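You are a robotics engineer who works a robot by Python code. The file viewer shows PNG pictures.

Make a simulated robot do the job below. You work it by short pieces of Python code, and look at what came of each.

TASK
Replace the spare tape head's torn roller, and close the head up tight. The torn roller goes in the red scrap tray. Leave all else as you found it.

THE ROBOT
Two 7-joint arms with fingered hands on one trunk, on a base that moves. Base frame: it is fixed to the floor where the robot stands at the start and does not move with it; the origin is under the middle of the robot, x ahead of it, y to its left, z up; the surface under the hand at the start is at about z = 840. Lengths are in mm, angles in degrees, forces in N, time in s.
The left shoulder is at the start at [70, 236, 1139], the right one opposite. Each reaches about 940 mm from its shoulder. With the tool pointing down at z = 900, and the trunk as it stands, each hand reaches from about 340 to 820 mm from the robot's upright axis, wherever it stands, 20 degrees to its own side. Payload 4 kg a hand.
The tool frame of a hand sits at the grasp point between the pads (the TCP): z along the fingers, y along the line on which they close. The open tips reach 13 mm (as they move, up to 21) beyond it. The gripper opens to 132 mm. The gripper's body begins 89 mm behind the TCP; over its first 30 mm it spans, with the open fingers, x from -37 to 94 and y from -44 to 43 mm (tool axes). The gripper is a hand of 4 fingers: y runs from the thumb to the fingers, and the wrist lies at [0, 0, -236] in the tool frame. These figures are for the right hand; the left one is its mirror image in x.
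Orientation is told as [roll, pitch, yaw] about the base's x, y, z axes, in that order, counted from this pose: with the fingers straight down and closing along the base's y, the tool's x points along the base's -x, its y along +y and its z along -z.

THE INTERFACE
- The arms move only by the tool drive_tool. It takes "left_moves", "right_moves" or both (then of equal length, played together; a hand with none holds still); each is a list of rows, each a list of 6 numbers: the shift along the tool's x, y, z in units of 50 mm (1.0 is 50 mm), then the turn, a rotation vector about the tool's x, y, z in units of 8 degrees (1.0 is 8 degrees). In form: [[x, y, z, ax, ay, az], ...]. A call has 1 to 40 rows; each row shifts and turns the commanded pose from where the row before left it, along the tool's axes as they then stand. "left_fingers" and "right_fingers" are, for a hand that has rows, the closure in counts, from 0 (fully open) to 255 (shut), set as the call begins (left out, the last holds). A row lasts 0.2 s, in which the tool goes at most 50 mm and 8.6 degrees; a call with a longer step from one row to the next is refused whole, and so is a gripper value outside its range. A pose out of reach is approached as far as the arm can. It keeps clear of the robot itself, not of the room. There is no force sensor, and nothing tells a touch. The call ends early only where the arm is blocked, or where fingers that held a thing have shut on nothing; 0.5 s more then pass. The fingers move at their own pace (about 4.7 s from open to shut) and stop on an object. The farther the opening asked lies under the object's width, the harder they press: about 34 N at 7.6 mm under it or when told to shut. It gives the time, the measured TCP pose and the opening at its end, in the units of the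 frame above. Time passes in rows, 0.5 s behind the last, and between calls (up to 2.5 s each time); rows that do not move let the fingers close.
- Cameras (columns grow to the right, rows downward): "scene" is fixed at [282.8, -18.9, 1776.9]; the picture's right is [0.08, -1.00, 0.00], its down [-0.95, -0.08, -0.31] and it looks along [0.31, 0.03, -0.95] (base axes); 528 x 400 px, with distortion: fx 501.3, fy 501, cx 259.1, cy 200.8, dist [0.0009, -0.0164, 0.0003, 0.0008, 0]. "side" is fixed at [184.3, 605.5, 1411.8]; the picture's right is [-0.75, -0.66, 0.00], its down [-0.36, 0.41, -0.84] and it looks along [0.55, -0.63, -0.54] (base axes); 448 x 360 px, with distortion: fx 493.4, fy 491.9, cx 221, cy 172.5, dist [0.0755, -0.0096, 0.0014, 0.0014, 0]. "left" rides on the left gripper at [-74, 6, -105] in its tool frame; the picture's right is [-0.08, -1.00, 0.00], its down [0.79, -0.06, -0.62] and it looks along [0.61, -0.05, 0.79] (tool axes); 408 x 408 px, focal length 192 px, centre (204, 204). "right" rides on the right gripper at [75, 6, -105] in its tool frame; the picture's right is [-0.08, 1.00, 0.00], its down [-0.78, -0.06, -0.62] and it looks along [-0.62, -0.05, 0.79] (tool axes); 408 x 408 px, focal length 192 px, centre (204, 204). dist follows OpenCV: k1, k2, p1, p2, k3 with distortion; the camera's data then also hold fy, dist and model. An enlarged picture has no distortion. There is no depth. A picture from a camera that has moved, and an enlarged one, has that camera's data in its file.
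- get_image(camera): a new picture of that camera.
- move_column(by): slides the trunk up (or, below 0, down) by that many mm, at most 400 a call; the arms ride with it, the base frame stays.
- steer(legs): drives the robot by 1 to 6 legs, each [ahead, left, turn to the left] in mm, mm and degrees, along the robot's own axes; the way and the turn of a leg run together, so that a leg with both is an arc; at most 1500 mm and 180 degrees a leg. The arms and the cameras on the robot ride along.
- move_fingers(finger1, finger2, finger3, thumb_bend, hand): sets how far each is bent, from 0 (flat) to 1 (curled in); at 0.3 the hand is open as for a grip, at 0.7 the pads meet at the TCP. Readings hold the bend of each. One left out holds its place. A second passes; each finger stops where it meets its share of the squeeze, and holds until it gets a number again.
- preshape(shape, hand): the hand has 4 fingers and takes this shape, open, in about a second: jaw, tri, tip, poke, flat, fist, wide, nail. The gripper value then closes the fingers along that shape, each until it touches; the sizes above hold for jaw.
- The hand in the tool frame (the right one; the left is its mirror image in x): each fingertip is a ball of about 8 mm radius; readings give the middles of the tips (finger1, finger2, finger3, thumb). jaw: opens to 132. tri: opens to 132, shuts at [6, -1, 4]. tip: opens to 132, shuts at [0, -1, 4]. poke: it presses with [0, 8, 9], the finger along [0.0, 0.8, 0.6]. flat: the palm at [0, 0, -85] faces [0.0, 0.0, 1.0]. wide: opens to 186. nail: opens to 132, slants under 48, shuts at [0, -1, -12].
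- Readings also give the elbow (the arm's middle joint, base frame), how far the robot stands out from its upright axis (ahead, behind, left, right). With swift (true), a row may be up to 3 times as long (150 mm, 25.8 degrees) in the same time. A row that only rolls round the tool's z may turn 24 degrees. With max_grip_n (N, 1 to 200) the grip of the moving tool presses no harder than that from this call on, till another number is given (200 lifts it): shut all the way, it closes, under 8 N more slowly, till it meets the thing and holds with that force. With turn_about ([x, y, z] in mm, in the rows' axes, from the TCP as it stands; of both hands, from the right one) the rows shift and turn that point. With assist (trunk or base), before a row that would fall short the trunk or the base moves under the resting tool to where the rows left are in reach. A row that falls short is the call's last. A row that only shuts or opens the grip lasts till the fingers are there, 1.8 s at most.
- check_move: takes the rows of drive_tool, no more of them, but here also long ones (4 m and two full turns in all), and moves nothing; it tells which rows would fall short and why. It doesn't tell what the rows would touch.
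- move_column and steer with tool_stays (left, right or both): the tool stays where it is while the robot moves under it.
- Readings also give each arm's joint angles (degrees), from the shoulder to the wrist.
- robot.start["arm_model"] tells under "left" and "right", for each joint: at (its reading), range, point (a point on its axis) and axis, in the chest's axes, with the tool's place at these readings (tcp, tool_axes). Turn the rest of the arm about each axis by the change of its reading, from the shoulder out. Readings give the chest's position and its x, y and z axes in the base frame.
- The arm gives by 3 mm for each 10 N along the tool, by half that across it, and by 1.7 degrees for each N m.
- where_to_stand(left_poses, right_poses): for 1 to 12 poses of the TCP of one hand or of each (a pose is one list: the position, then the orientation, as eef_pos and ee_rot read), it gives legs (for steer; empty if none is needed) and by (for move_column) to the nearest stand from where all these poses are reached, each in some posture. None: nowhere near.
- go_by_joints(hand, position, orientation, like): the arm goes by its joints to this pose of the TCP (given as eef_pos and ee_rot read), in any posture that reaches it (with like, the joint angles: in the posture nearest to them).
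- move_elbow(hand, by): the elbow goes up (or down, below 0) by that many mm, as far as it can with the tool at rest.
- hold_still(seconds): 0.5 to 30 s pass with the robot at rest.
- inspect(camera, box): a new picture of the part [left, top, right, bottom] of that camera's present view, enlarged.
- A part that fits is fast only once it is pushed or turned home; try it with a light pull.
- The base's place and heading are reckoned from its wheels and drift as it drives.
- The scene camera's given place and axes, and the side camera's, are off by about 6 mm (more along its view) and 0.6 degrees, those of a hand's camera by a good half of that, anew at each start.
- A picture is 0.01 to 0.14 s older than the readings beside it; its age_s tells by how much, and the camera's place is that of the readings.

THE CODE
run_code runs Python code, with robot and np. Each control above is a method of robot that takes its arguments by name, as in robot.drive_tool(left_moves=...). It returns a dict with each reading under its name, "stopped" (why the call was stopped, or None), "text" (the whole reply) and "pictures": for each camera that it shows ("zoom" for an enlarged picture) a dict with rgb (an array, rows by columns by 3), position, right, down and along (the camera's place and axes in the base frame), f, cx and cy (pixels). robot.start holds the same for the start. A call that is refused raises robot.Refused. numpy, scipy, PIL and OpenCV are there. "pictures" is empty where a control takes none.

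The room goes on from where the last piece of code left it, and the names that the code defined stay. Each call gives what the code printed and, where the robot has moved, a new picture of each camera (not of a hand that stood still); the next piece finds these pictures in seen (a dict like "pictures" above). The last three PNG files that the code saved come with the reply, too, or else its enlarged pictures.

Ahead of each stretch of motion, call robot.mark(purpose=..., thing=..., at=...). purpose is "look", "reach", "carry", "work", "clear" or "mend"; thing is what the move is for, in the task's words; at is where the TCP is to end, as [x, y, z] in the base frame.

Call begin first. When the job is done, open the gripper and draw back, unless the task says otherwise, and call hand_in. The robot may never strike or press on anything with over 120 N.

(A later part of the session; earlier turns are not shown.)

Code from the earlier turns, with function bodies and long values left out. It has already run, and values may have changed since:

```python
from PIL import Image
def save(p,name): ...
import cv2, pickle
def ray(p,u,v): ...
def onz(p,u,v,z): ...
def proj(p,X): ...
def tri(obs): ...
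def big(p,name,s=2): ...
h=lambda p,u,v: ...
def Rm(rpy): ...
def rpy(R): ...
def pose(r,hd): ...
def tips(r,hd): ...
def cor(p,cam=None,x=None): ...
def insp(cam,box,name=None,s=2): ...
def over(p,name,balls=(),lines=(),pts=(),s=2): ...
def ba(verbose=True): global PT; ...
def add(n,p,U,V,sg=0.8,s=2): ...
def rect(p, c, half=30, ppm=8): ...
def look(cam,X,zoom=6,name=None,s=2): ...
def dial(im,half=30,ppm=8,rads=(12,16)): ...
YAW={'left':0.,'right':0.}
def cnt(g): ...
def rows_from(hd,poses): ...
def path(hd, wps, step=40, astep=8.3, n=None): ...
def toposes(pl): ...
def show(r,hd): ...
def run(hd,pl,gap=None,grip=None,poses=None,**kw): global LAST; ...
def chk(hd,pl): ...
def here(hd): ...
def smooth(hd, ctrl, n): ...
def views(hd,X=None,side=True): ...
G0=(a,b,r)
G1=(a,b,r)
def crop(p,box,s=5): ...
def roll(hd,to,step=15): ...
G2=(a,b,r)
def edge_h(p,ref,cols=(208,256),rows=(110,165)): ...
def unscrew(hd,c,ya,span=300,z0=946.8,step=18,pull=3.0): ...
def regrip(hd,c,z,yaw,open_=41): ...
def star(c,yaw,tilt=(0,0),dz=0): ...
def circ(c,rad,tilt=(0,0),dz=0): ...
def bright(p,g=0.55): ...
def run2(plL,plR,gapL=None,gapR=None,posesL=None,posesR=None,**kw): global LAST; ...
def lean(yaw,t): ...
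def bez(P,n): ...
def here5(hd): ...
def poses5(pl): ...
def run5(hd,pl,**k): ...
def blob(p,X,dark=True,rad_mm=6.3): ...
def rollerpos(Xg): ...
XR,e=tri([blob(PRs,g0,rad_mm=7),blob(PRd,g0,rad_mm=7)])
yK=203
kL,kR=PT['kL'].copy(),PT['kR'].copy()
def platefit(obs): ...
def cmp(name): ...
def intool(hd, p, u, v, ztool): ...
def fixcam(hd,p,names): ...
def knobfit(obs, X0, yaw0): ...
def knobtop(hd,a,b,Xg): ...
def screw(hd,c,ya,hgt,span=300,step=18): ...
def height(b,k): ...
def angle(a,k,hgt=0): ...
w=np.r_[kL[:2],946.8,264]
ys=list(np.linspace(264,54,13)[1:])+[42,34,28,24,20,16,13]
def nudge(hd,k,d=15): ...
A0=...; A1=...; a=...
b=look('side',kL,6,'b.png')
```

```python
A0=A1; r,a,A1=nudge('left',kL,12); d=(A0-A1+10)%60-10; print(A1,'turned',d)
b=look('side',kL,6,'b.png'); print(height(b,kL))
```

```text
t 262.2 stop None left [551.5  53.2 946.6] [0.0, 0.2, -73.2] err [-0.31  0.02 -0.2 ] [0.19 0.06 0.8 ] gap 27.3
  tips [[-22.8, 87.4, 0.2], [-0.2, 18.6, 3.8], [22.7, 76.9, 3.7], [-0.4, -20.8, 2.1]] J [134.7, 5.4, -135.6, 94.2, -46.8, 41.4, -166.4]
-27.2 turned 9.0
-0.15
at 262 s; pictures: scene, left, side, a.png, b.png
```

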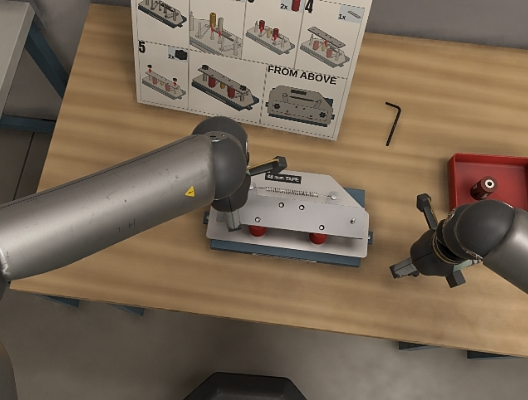

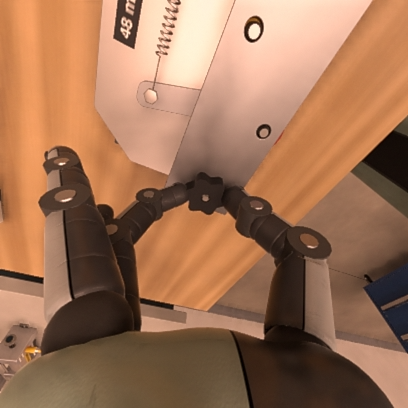

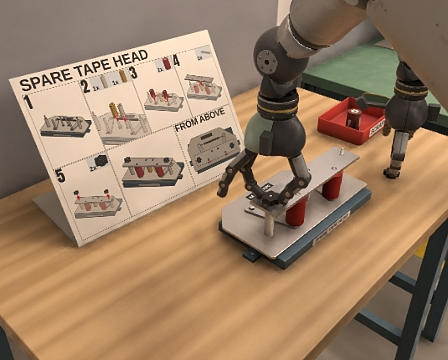

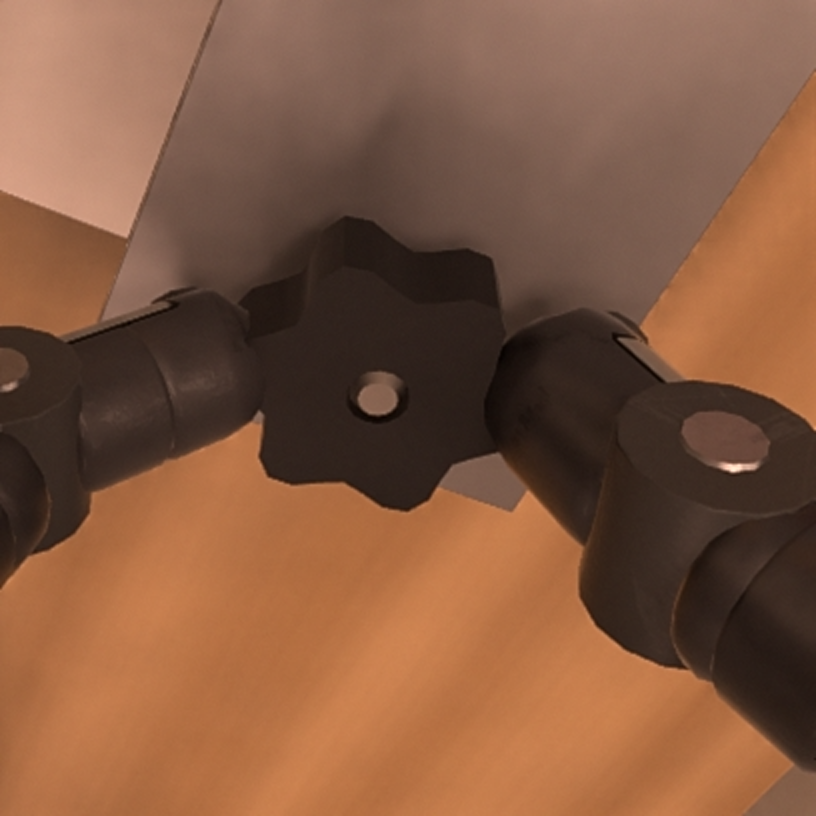

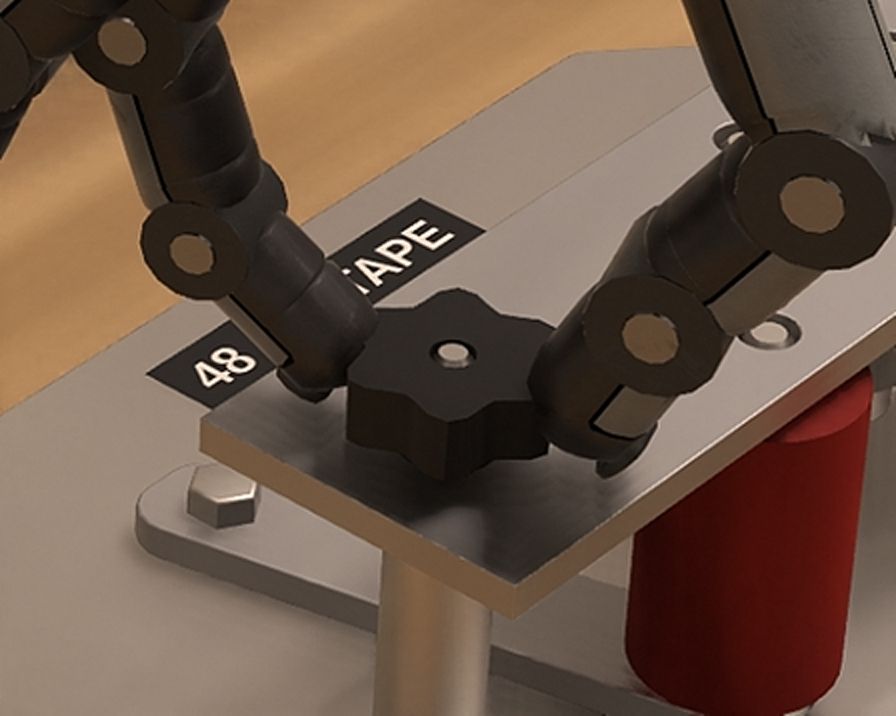

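```python
regrip('left',kL,946.8,3); a=insp('left',[150,140,270,260]); A1=angle(a,kL); print('valley',A1)
for d_ in (20,10,10,10):
    A0=A1; r,a,A1=nudge('left',kL,d_); d=(A0-A1+10)%60-10; print(A1,'turned',d,'of',d_)
    if d<0.3*d_ or r['stopped']: break
```

```text
t 264.4 stop None left [552.3  53.9 947.9] [0.0, 0.0, -73.6] err [0.49 0.72 1.1 ] [0.  0.  0.4] gap 40.2
  tips [[-23.0, 102.0, -11.1], [0.3, 27.8, 4.7], [23.7, 102.6, -12.1], [-0.2, -30.3, 3.3]] J [134.7, 5.5, -135.7, 94.3, -46.7, 41.5, -166.8]
t 265.9 stop None left [550.9  54.1 950. ] [-0.1, 0.2, 3.5] err [-0.91  0.92  3.2 ] [-0.11  0.19  0.5 ] gap 40.2
  tips [[-22.9, 103.8, -12.2], [0.3, 27.8, 4.7], [23.7, 102.6, -12.1], [-0.2, -30.3, 3.3]] J [126.8, 10.5, -122.7, 91.3, -64.1, 35.5, -98.1]
t 267.2 stop None left [549.4  53.9 947.5] [0.1, 0.3, 3.3] err [-2.41  0.72  0.7 ] [0.08 0.31 0.3 ] gap 25.7
  tips [[-22.5, 94.8, -5.2], [-0.5, 19.1, 3.7], [22.6, 93.5, -4.0], [-0.5, -21.0, 2.0]] J [126.7, 10.5, -122.8, 91.4, -64.1, 35.5, -98.2]
valley -25.6
t 268.6 stop None left [551.6  53.8 947.6] [0.0, 0.1, -16.4] err [-0.21  0.62  0.8 ] [0.03 0.1  0.6 ] gap 25.6
  tips [[-23.0, 78.5, 1.7], [0.3, 19.2, 5.6], [22.8, 79.5, 4.2], [-0.5, -21.0, 2.0]] J [128.5, 9.6, -125.6, 92.0, -60.5, 36.8, -116.2]
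29.9 turned 4.5 of 20
at 269 s; pictures: scene, left, side, a.png
```

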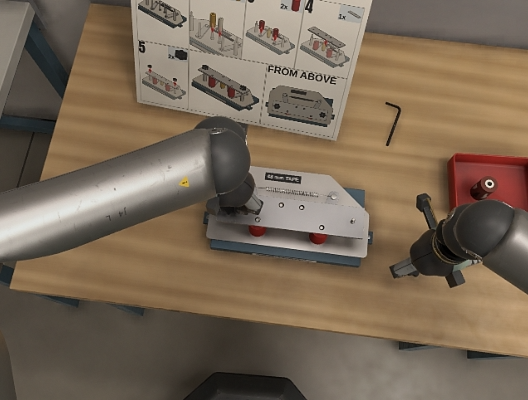

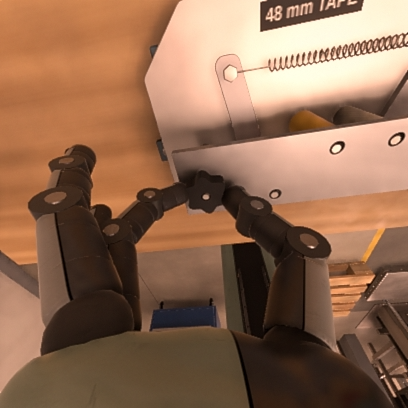

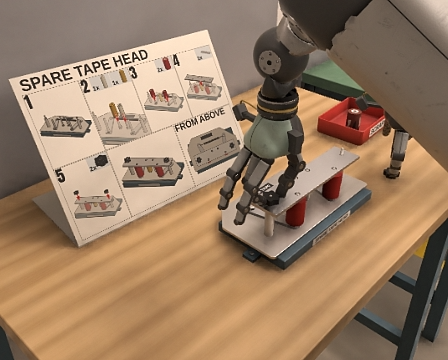

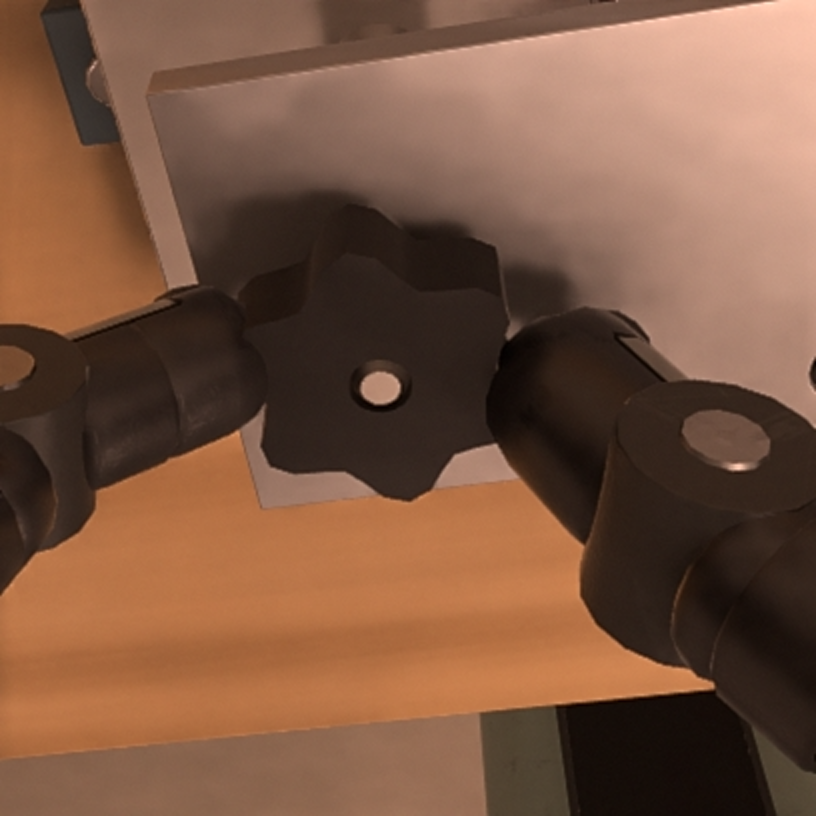

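```python
A0=A1; r,a,A1=nudge('left',kL,12); d=(A0-A1+10)%60-10; print(A1,'turned',d)
b=look('side',kL,6,'b.png'); print(height(b,kL))
```

```text
t 269.5 stop None left [551.6  53.8 947.7] [0.2, 0.3, -27.9] err [-0.21  0.62  0.9 ] [0.32 0.17 1.1 ] gap 25.6
  tips [[-23.0, 78.5, 1.7], [0.3, 19.2, 5.6], [22.8, 79.5, 4.2], [-0.5, -21.0, 2.0]] J [130.4, 8.3, -128.7, 92.5, -57.0, 38.5, -126.2]
21.3 turned 8.599999999999998
-0.1
at 270 s; pictures: scene, left, side, a.png, b.png
```

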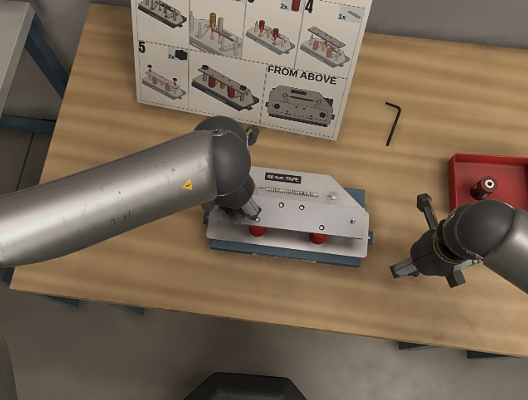

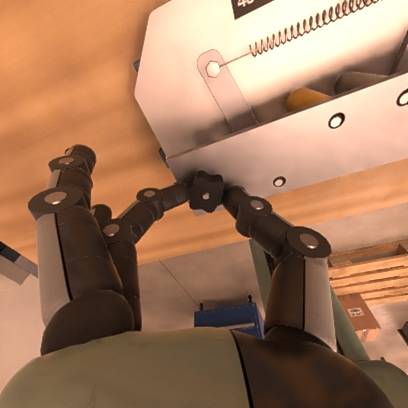

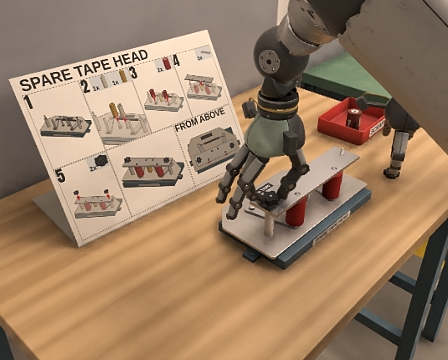

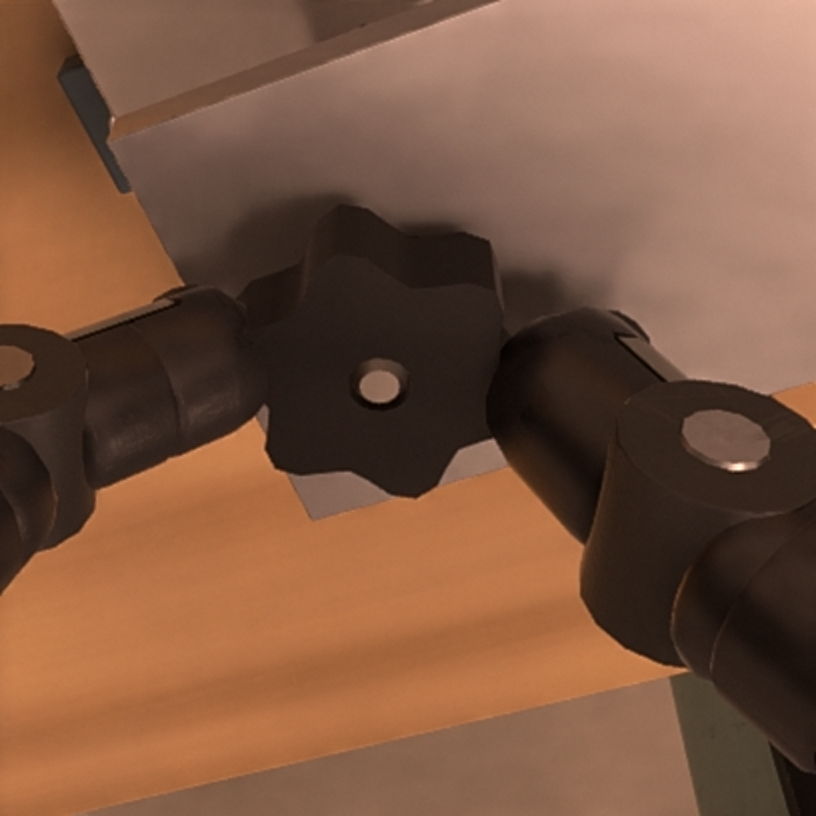

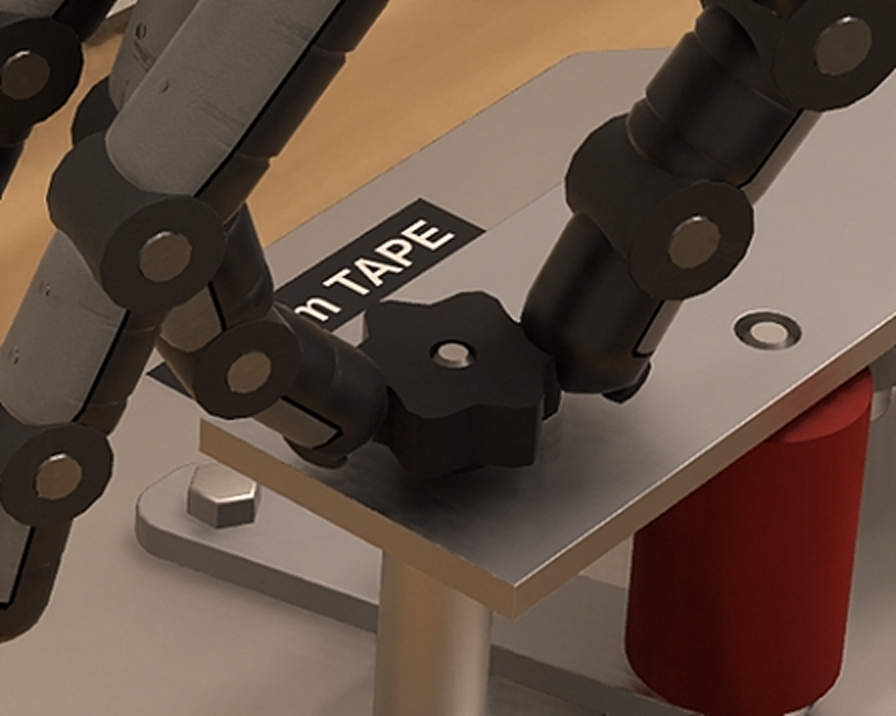

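```python
for d_ in (10,10,10):
    A0=A1; r,a,A1=nudge('left',kL,d_); d=(A0-A1+10)%60-10; lag=r['left_ee_rot'][2]-YAW['left']; print(A1,'turned',d,'of',d_,'lag',lag)
    if d<0.4*d_ or lag>1.7 or r['stopped']: break
b=look('side',kL,6,'b.png'); print(height(b,kL))
```

```text
t 270.3 stop None left [551.6  54.  947.7] [0.2, 0.2, -37.9] err [-0.21  0.82  0.9 ] [0.28 0.03 1.1 ] gap 25.6
  tips [[-23.0, 78.5, 1.7], [0.3, 19.2, 5.6], [22.8, 79.5, 4.2], [-0.5, -21.0, 2.0]] J [131.3, 7.8, -130.1, 92.9, -54.8, 39.1, -135.2]
13.2 turned 8.100000000000001 of 10 lag 1.1000000000000014
t 271.2 stop None left [552.   53.7 947.7] [0.1, 0.4, -47.9] err [0.19 0.52 0.9 ] [0.37 0.19 1.1 ] gap 25.7
  tips [[-23.0, 78.5, 1.7], [0.3, 19.2, 5.6], [22.8, 79.5, 4.2], [-0.5, -21.0, 2.0]] J [132.3, 6.9, -131.7, 93.1, -52.8, 40.0, -144.2]
4.6 turned 8.600000000000001 of 10 lag 1.1000000000000014
t 272.0 stop None left [551.3  56.4 946.6] [0.2, 0.3, -58.1] err [-0.51  3.22 -0.2 ] [ 0.36 -0.01  0.9 ] gap 25.3
  tips [[-23.0, 78.5, 1.7], [0.1, 19.6, 4.1], [22.8, 79.5, 4.2], [-0.1, -20.1, 1.7]] J [133.3, 6.5, -133.3, 93.8, -50.5, 40.4, -153.2]
-1.9 turned 6.5 of 10 lag 0.8999999999999986
-0.15
at 272 s; pictures: scene, left, side, a.png, b.png
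```

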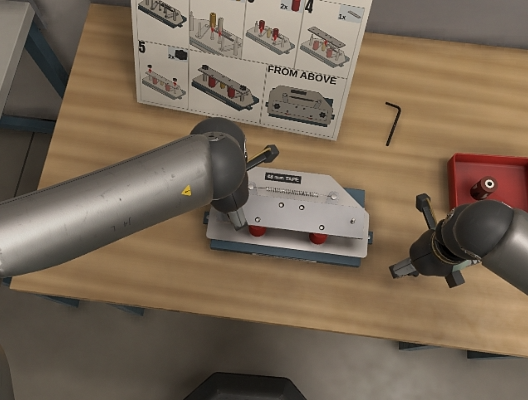

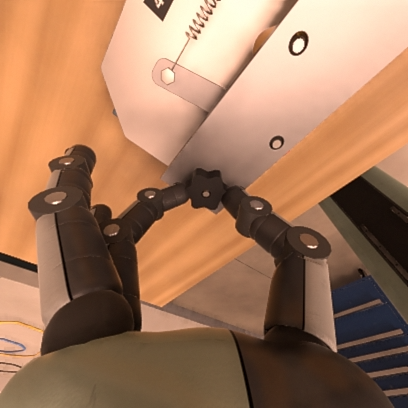

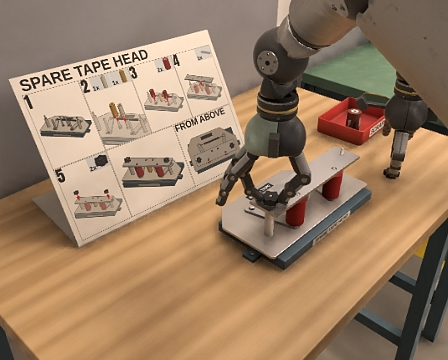

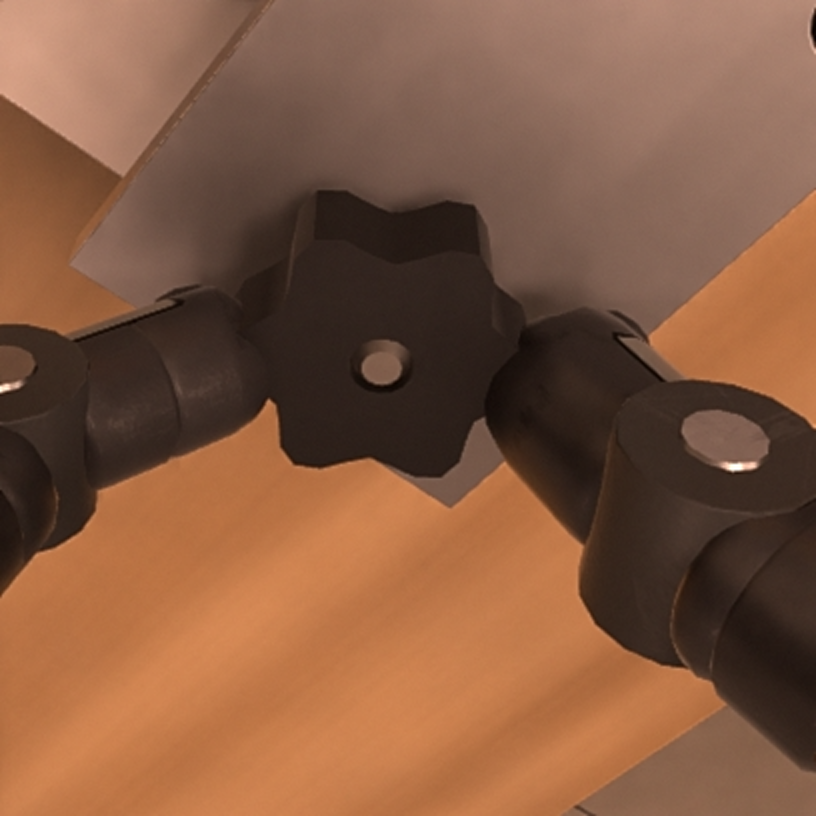

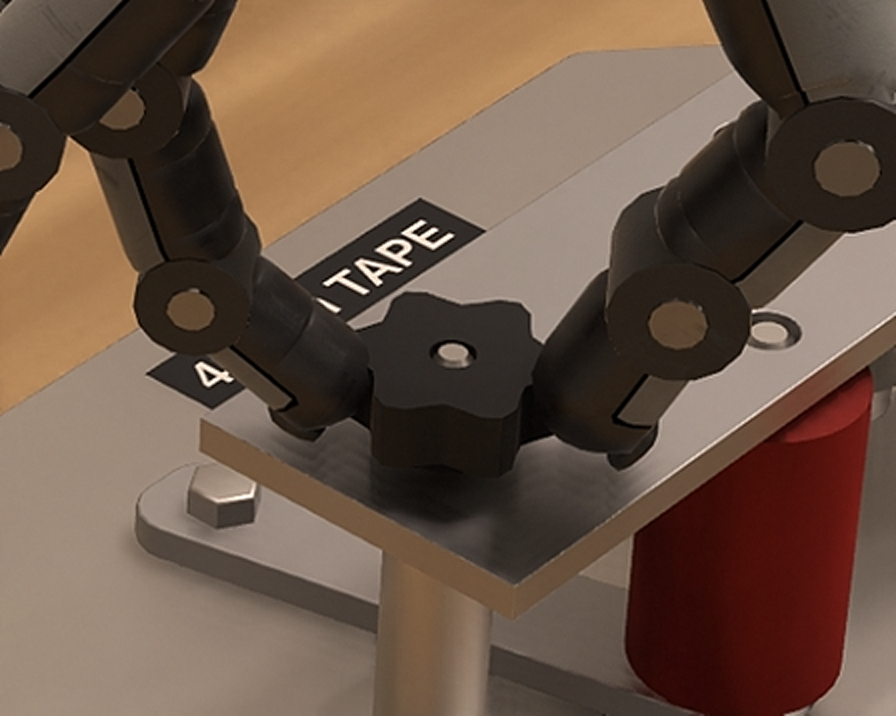

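```python
import os; print(sorted(os.listdir('.'))[-30:])
print(G0[1]['cx'],G0[1]['cy'],b['cx'],b['cy'])
bx=[160,135,295,245]
A=crop(G0[1],bx,7)[...,0];Bq=crop(b,bx,7)[...,0]
Image.fromarray(np.stack([A,Bq,Bq],-1)).save('b.png')
Image.fromarray(np.hstack([crop(G0[1],[205,160,250,195],12),crop(b,[205,160,250,195],12)])).save('a.png')
c_=insp('left',[172,160,240,228]); big(bright(c_),'c.png')
print(r['left_bend'],G0[2]['left_bend'],G1[2]['left_bend'])
```

```text
['.link', '.mark', '.new', '.shown', 'a.png', 'b.png', 'c.png', 'now.json', 'pics', 'printed.txt']
-70.3 38.7 -70.3 38.7
[0.25, 0.64, 0.26, 0.62] [0.01, 0.63, 0.01, 0.63] [0.27, 0.64, 0.27, 0.62]
at 272 s; pictures: b.png, a.png, c.png
```

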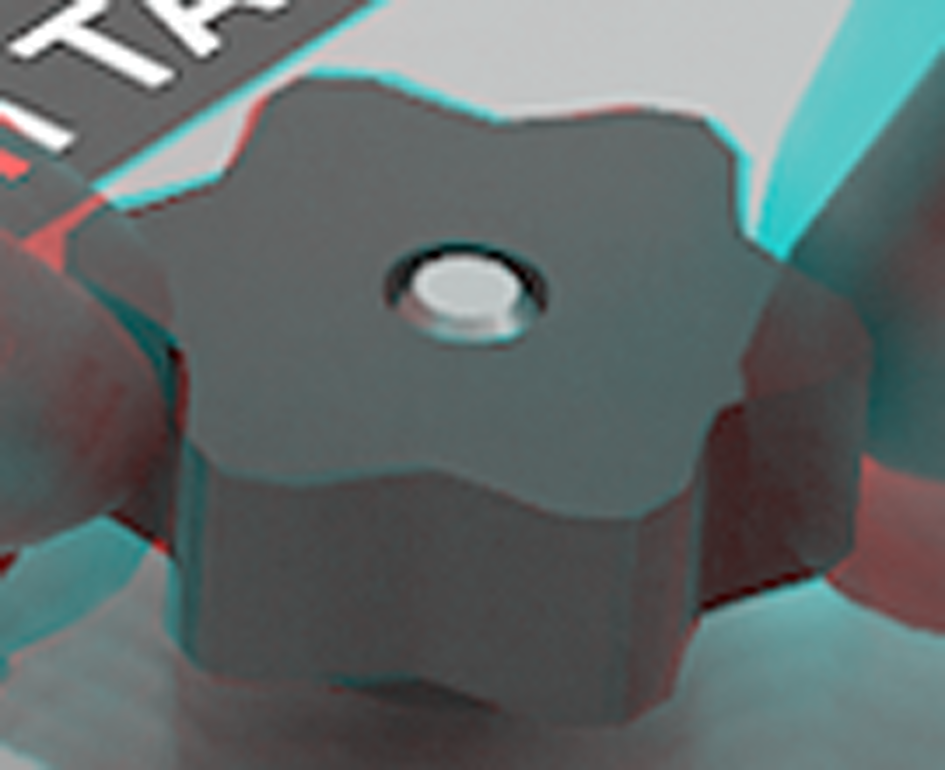

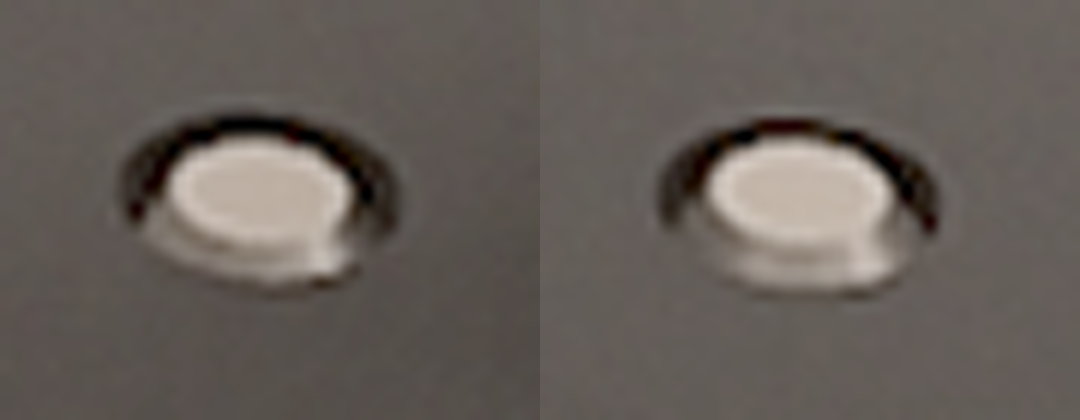

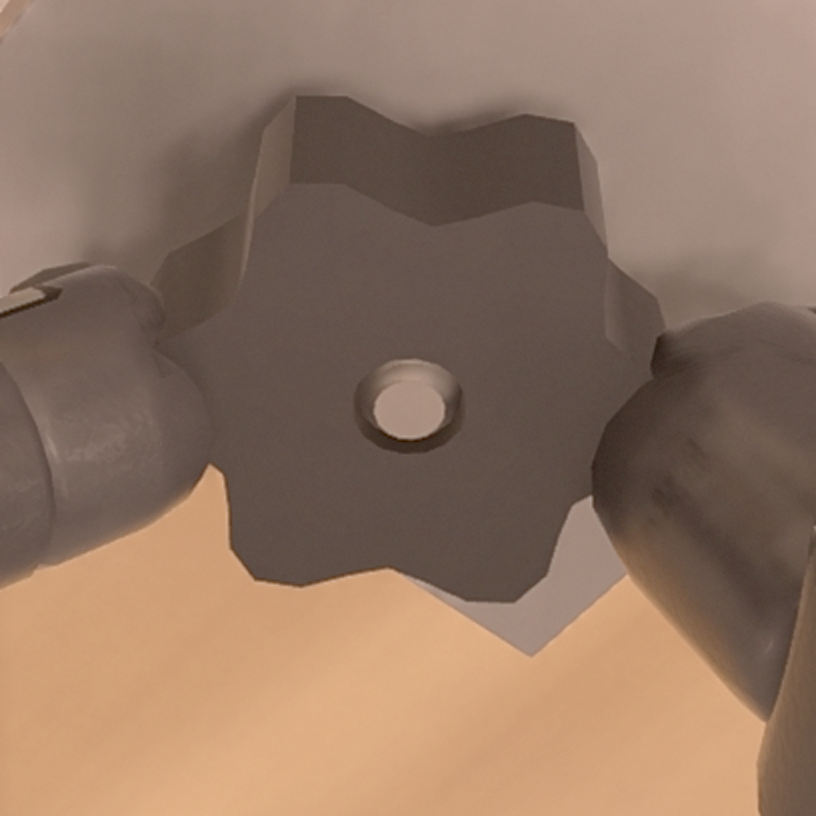

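```python
c=here('left')
r=run('left',[c+[0,0,1.5,0],c+[0,0,3,0]])
b=look('side',kL,6,'c.png'); print('height under pull',height(b,kL))
robot.mark(purpose='clear',thing='left star knob',at=[545,130,1020])
r=run('left',[here('left')],gap=50)
a,b=views('left',kL); print('height',height(b,kL),'valley',angle(a,kL))
```

```text
t 272.5 stop None left [550.5  55.5 947.2] [0.0, 0.4, -58.4] err [-1.31  2.32 -2.6 ] [0.34 0.21 0.6 ] gap 25.4
  tips [[-23.0, 78.5, 1.7], [0.0, 18.1, 4.5], [22.8, 79.5, 4.2], [-0.1, -20.1, 1.7]] J [133.5, 6.6, -133.4, 94.0, -50.5, 40.6, -153.6]
height under pull -0.15
t 274.2 stop None left [549.9  52.9 949.9] [-0.1, 0.2, -58.4] err [-1.91 -0.28  0.1 ] [0.12 0.19 0.6 ] gap 49.7
  tips [[-23.1, 102.1, -12.0], [-0.6, 32.8, 5.6], [22.6, 99.9, -8.9], [0.0, -33.2, 2.8]] J [133.6, 6.5, -133.2, 93.7, -50.4, 40.9, -153.6]
height -0.05 valley -1.2
at 274 s; pictures: scene, left, side, c.png, a.png, b.png
```

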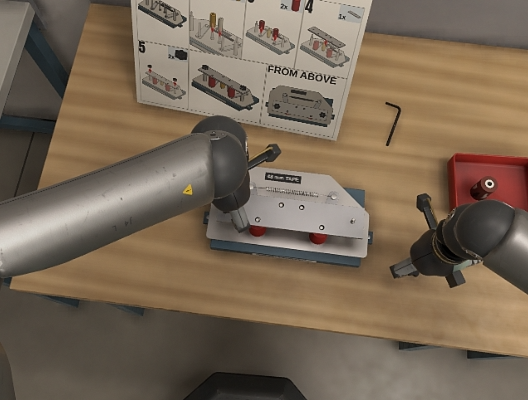

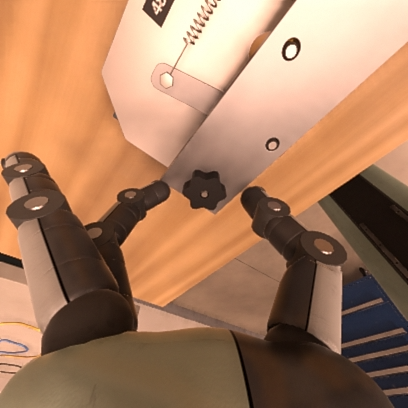

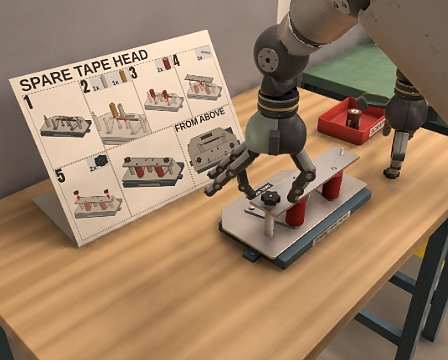

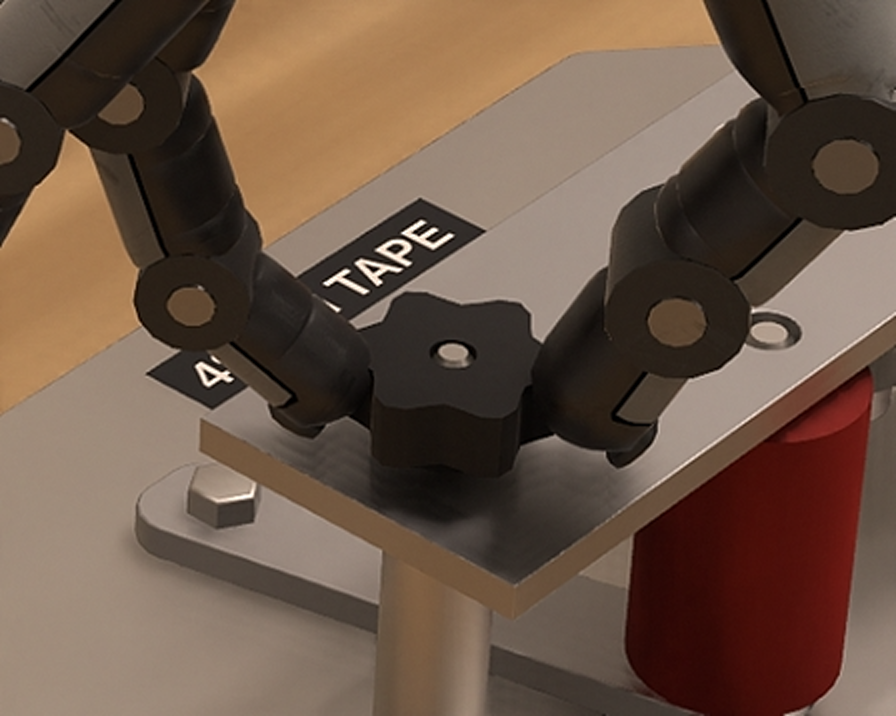

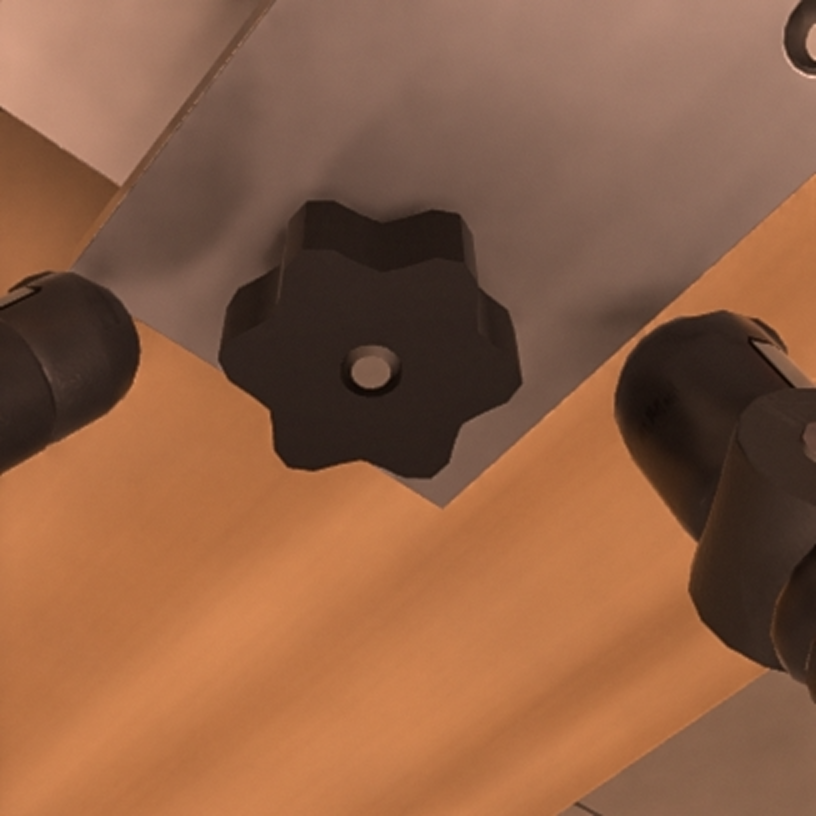

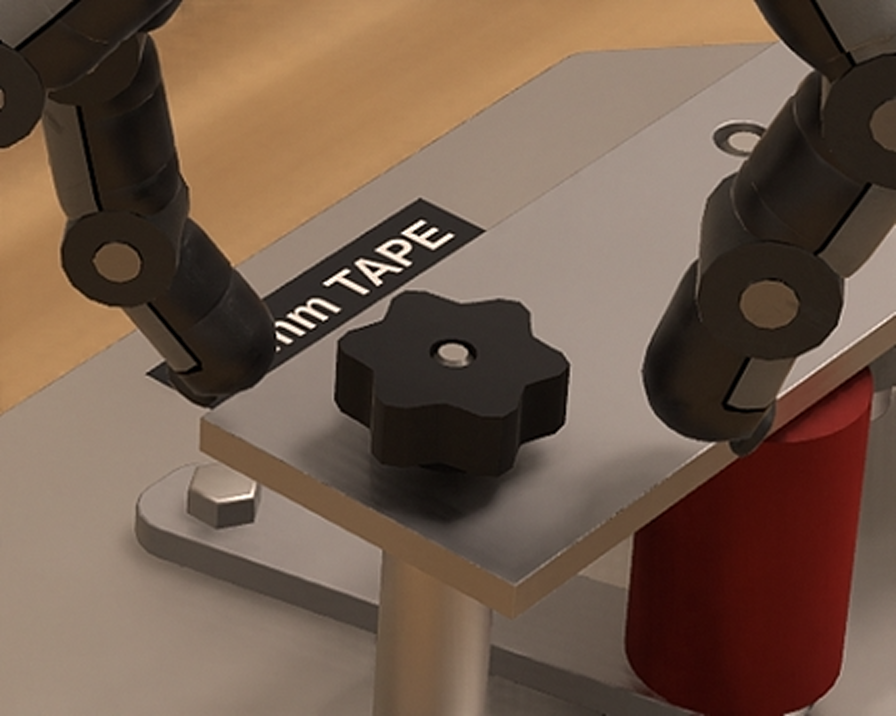

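```python
KLend=b
robot.mark(purpose='reach',thing='right star knob on the bench',at=[XR[0],XR[1],856])
c=here('left'); t=XR-Rm([0,0,yK])@np.array([0,-0.7,0])
plL=bez([c,[c[0],c[1],1020,c[3]],[555,130,1050,-40],[560,225,1050,-25]],14)
plR=bez([here('right'),[t[0],t[1],862,yK],[t[0],t[1],856,yK]],14)
r=run2(plL,plR,gapL=132,gapR=44)
a,b=views('right',XR); _,u,v=blob(a,XR,rad_mm=7); print(u*2,v*2,intool('right',a,u,v,pose(r,'right')[0][2]-XR[2]))
```

```text
t 277.5 stop None left [ 559.2  226.  1049.3] [-0.1, -0.1, -24.7] err [-0.8  1.  -0.7] [-0.13 -0.05  0.3 ] gap 131.9
  tips [[-23.1, 102.1, -12.0], [0.3, 74.1, 4.6], [22.6, 102.1, -12.3], [-0.4, -75.6, 2.6]] J [144.4, 23.7, -139.4, 92.5, -66.9, 47.1, -147.9]
t 277.5 stop None right [ 485.  -292.3  855.8] [-0.3, -0.1, -156.8] err [-0.24  0.05 -0.2 ] [0.24 0.21 0.2 ] gap 44.1
  tips [[22.4, 101.6, -11.3], [0.6, 28.8, 4.6], [-23.3, 103.1, -13.1], [0.6, -31.6, 4.4]] J [123.1, 49.4, -129.1, 113.8, -69.7, 14.0, -143.4]
361.1715893108298 374.9099859353024 [ 1.86 -1.32  0.02]
at 277 s; pictures: scene, right, left, side, a.png, b.png
```

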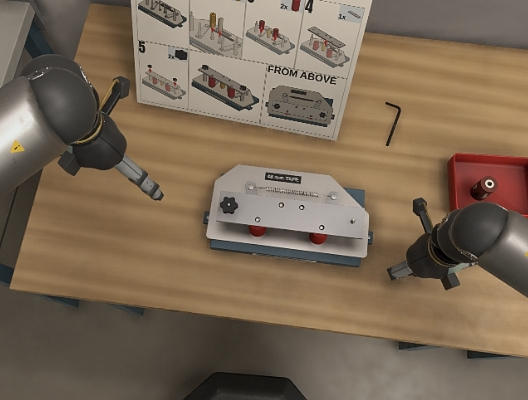

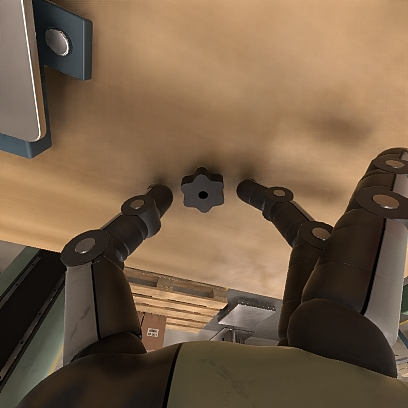

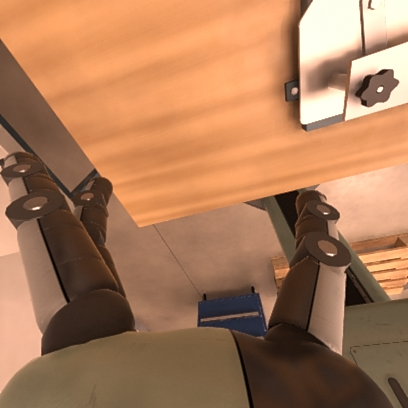

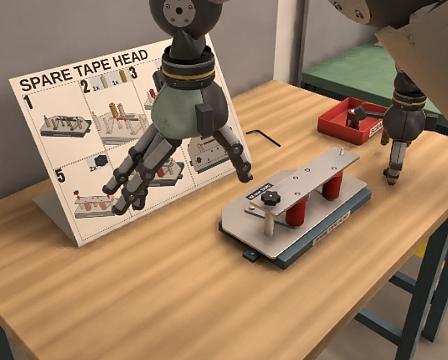

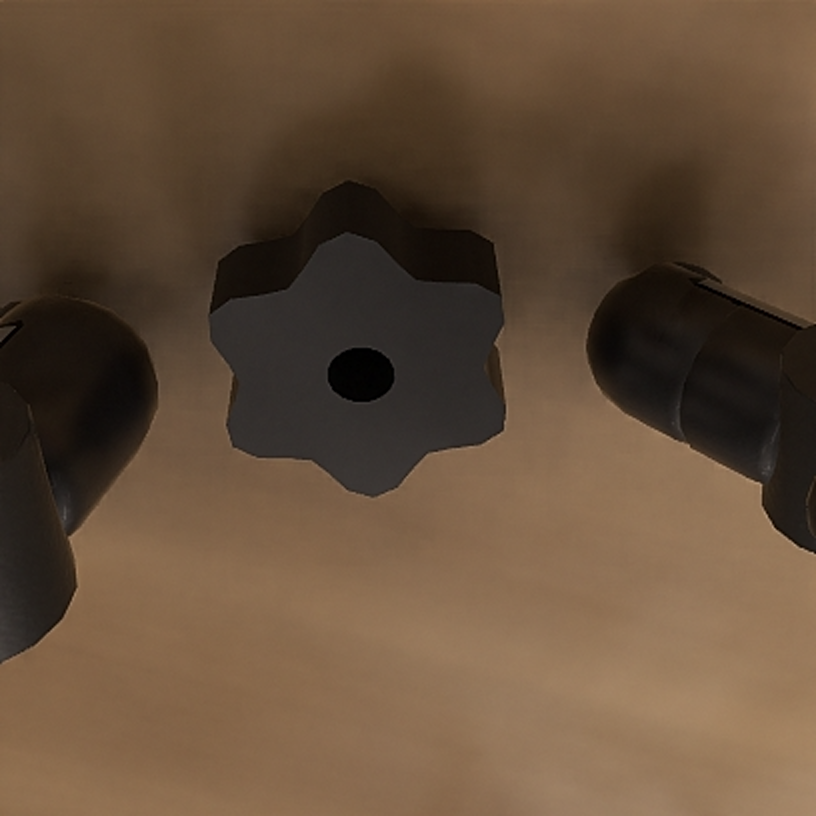

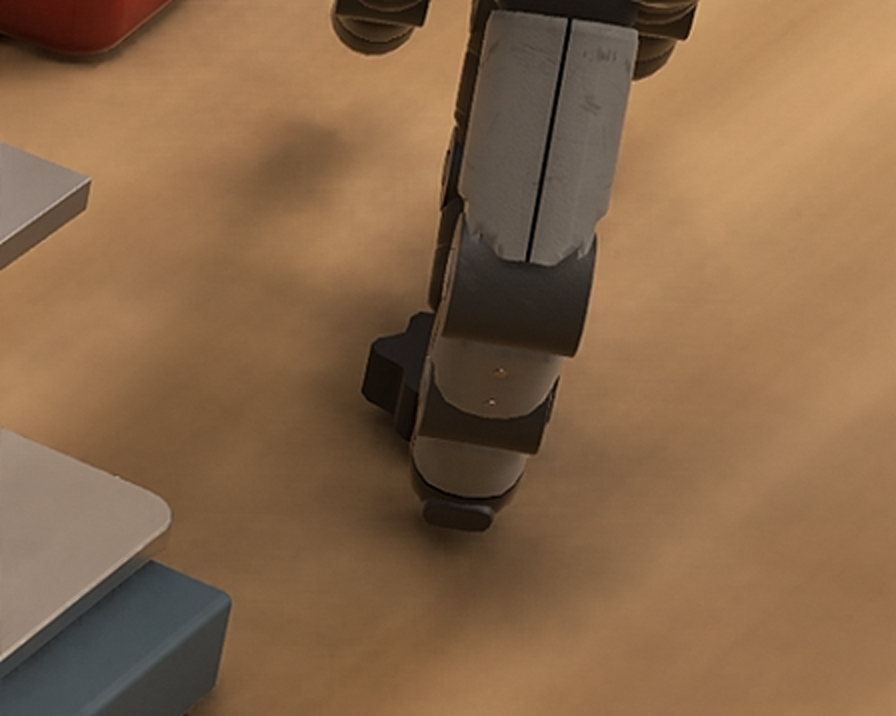

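```python
w=here('right'); w[:3]+=Rm([0,0,yK])@np.array([1.0,-0.3,0])
r=run('right',[w,w,w,w],gap=14)
a=insp('right',[150,140,270,260],'c.png'); _,u,v=blob(a,XR,rad_mm=7); oR=intool('right',a,u,v,pose(r,'right')[0][2]-XR[2]-0.5); print(u*2,v*2,oR)
if 22<r['right_finger_gap']<30 and np.abs(oR).max()<3.5:
    robot.mark(purpose='carry',thing='right star knob, onto its stud',at=[kR[0],kR[1],951])
    yS=235; t=kR-Rm([0,0,yS])@np.r_[oR[:2],0]; c=here('right')
    pl=[c+[0,0,6,0]]+bez([c+[0,0,6,0],[c[0],c[1],950,yK],[500,-260,1005,215],[t[0],t[1],1010,yS],[t[0],t[1],972,yS]],17)+[np.r_[t[:2],z,yS] for z in (969,967.5,967)]
    chk('right',pl); r=run('right',pl)
    a,b=views('right',kR+[0,0,10])
```

```text
t 278.7 stop None right [ 485.6 -291.8  855.4] [-0.3, -0.1, -156.8] err [-0.44 -0.11 -0.6 ] [0.24 0.21 0.2 ] gap 26.9
  tips [[23.1, 93.1, -3.7], [-0.5, 19.3, 3.9], [-23.2, 94.4, -5.3], [-0.3, -20.6, 1.9]] J [122.9, 49.1, -129.0, 113.5, -69.6, 14.1, -143.4]
380.7015781922525 419.8780487804878 [-2.98  0.39 -0.88]
every row is in reach
right fingertips at the last pose, as now bent (base frame): [[632.0, -194.0, 971.0], [558.0, -171.0, 963.0], [607.0, -233.0, 972.0], [526.0, -149.0, 965.0]]
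t 283.6 stop None right [ 543.2 -158.3  968.8] [-0.2, -0.1, -124.9] err [0.23 1.75 1.8 ] [0.03 0.22 0.1 ] gap 25.5
  tips [[23.0, 78.6, 3.3], [0.5, 19.9, 5.5], [-23.0, 80.1, 3.2], [0.3, -20.5, 3.3]] J [132.3, 24.1, -127.3, 99.6, -66.4, 34.5, -165.0]
at 284 s; pictures: scene, right, side, c.png, a.png, b.png
```

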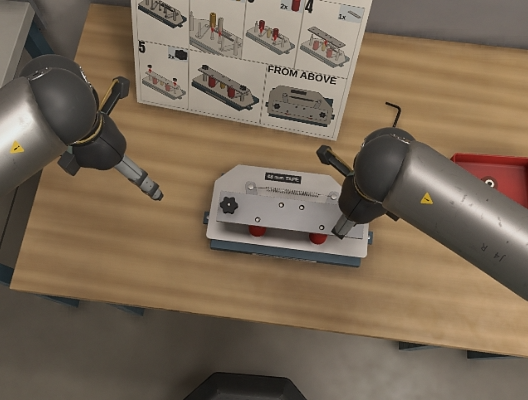

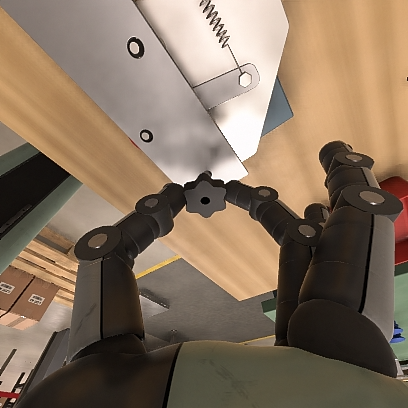

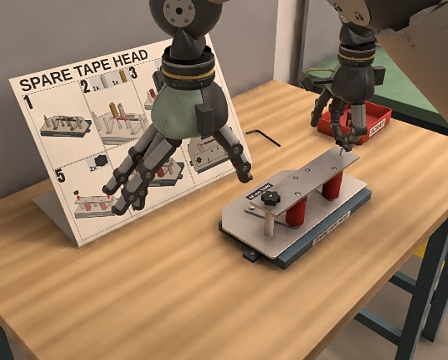

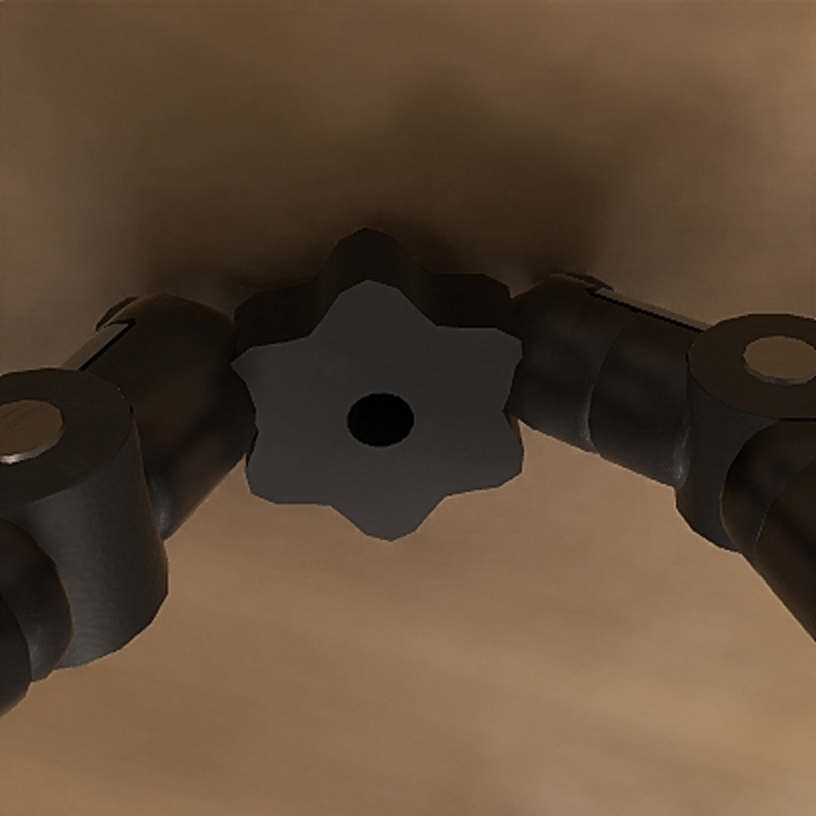

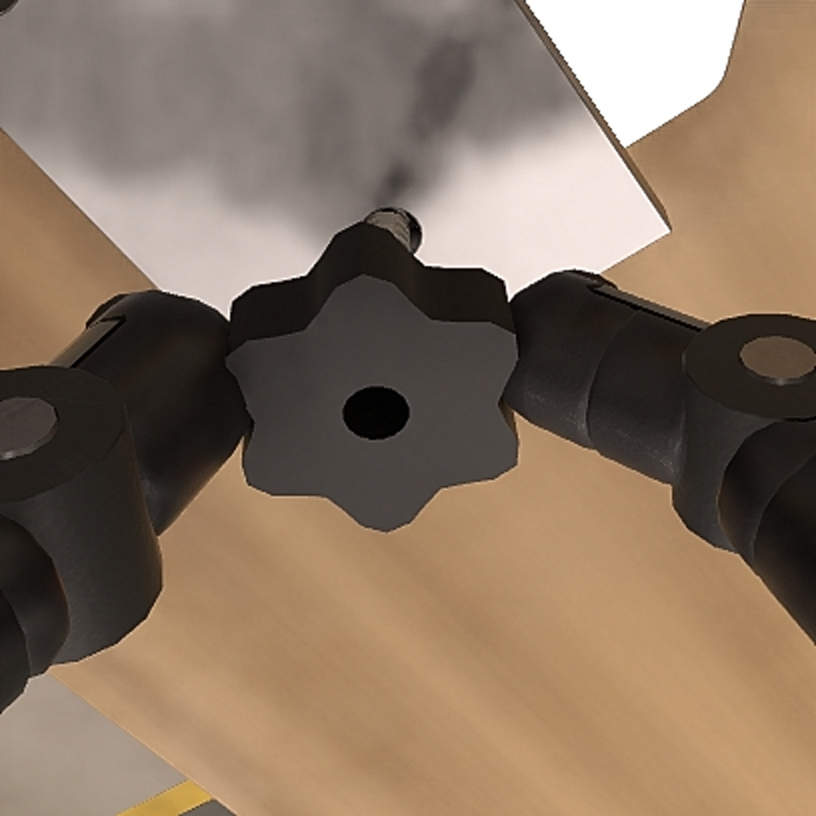

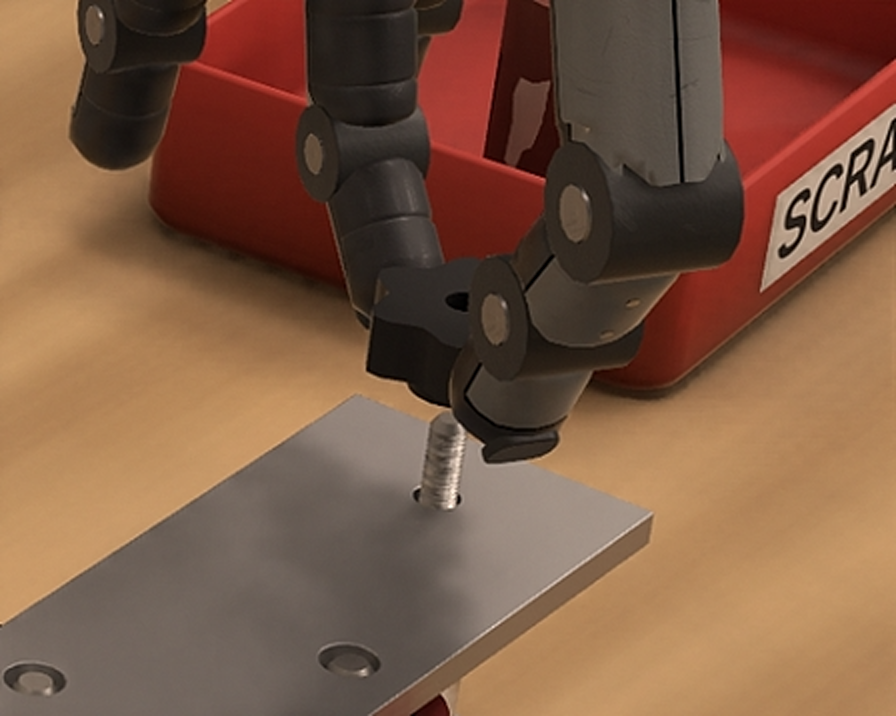

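```python
af=fixcam('right',a,['p3','p4'])
x,bot=knobfit([(af,376.5,412.5,0,0),(b,462.5,301,0,0),(af,367,273,0,1),(af,516,334,0,1),(af,517,462,0,1),(af,387,533,0,1),(af,246,483,0,1),(af,226,358,0,1),(af,363,221,-9,1),(b,373,318,0,1),(b,367,370,-9,1)],kR+[0,0,20],25)
print('hub minus stud top',bot-kR); p,R=pose(r,'right'); print('in tool',R.T@(x[:3]-p))
Ls=[star(x[:3],x[5],x[3:5]),star(x[:3],x[5],x[3:5],-9),circ(x[:3],3.25,x[3:5]),circ(kR,2),circ(kR-[0,0,15],3)]
over(bright(af),'a.png',lines=Ls,pts=[PT['cRB']]);over(bright(b),'b.png',lines=Ls)
```

```text
camera shift [ 0.2   0.34 -0.22] 2 [-0.3  0.1  0.4 -0.4]
top [ 541.14 -161.02  968.74] tilt [0.26 2.74] valley 24.614087846604413 res 3.2
hub minus stud top [-1.18  1.77  6.95]
in tool [-3.4  -0.13  0.07]
at 284 s; pictures: a.png, b.png
```

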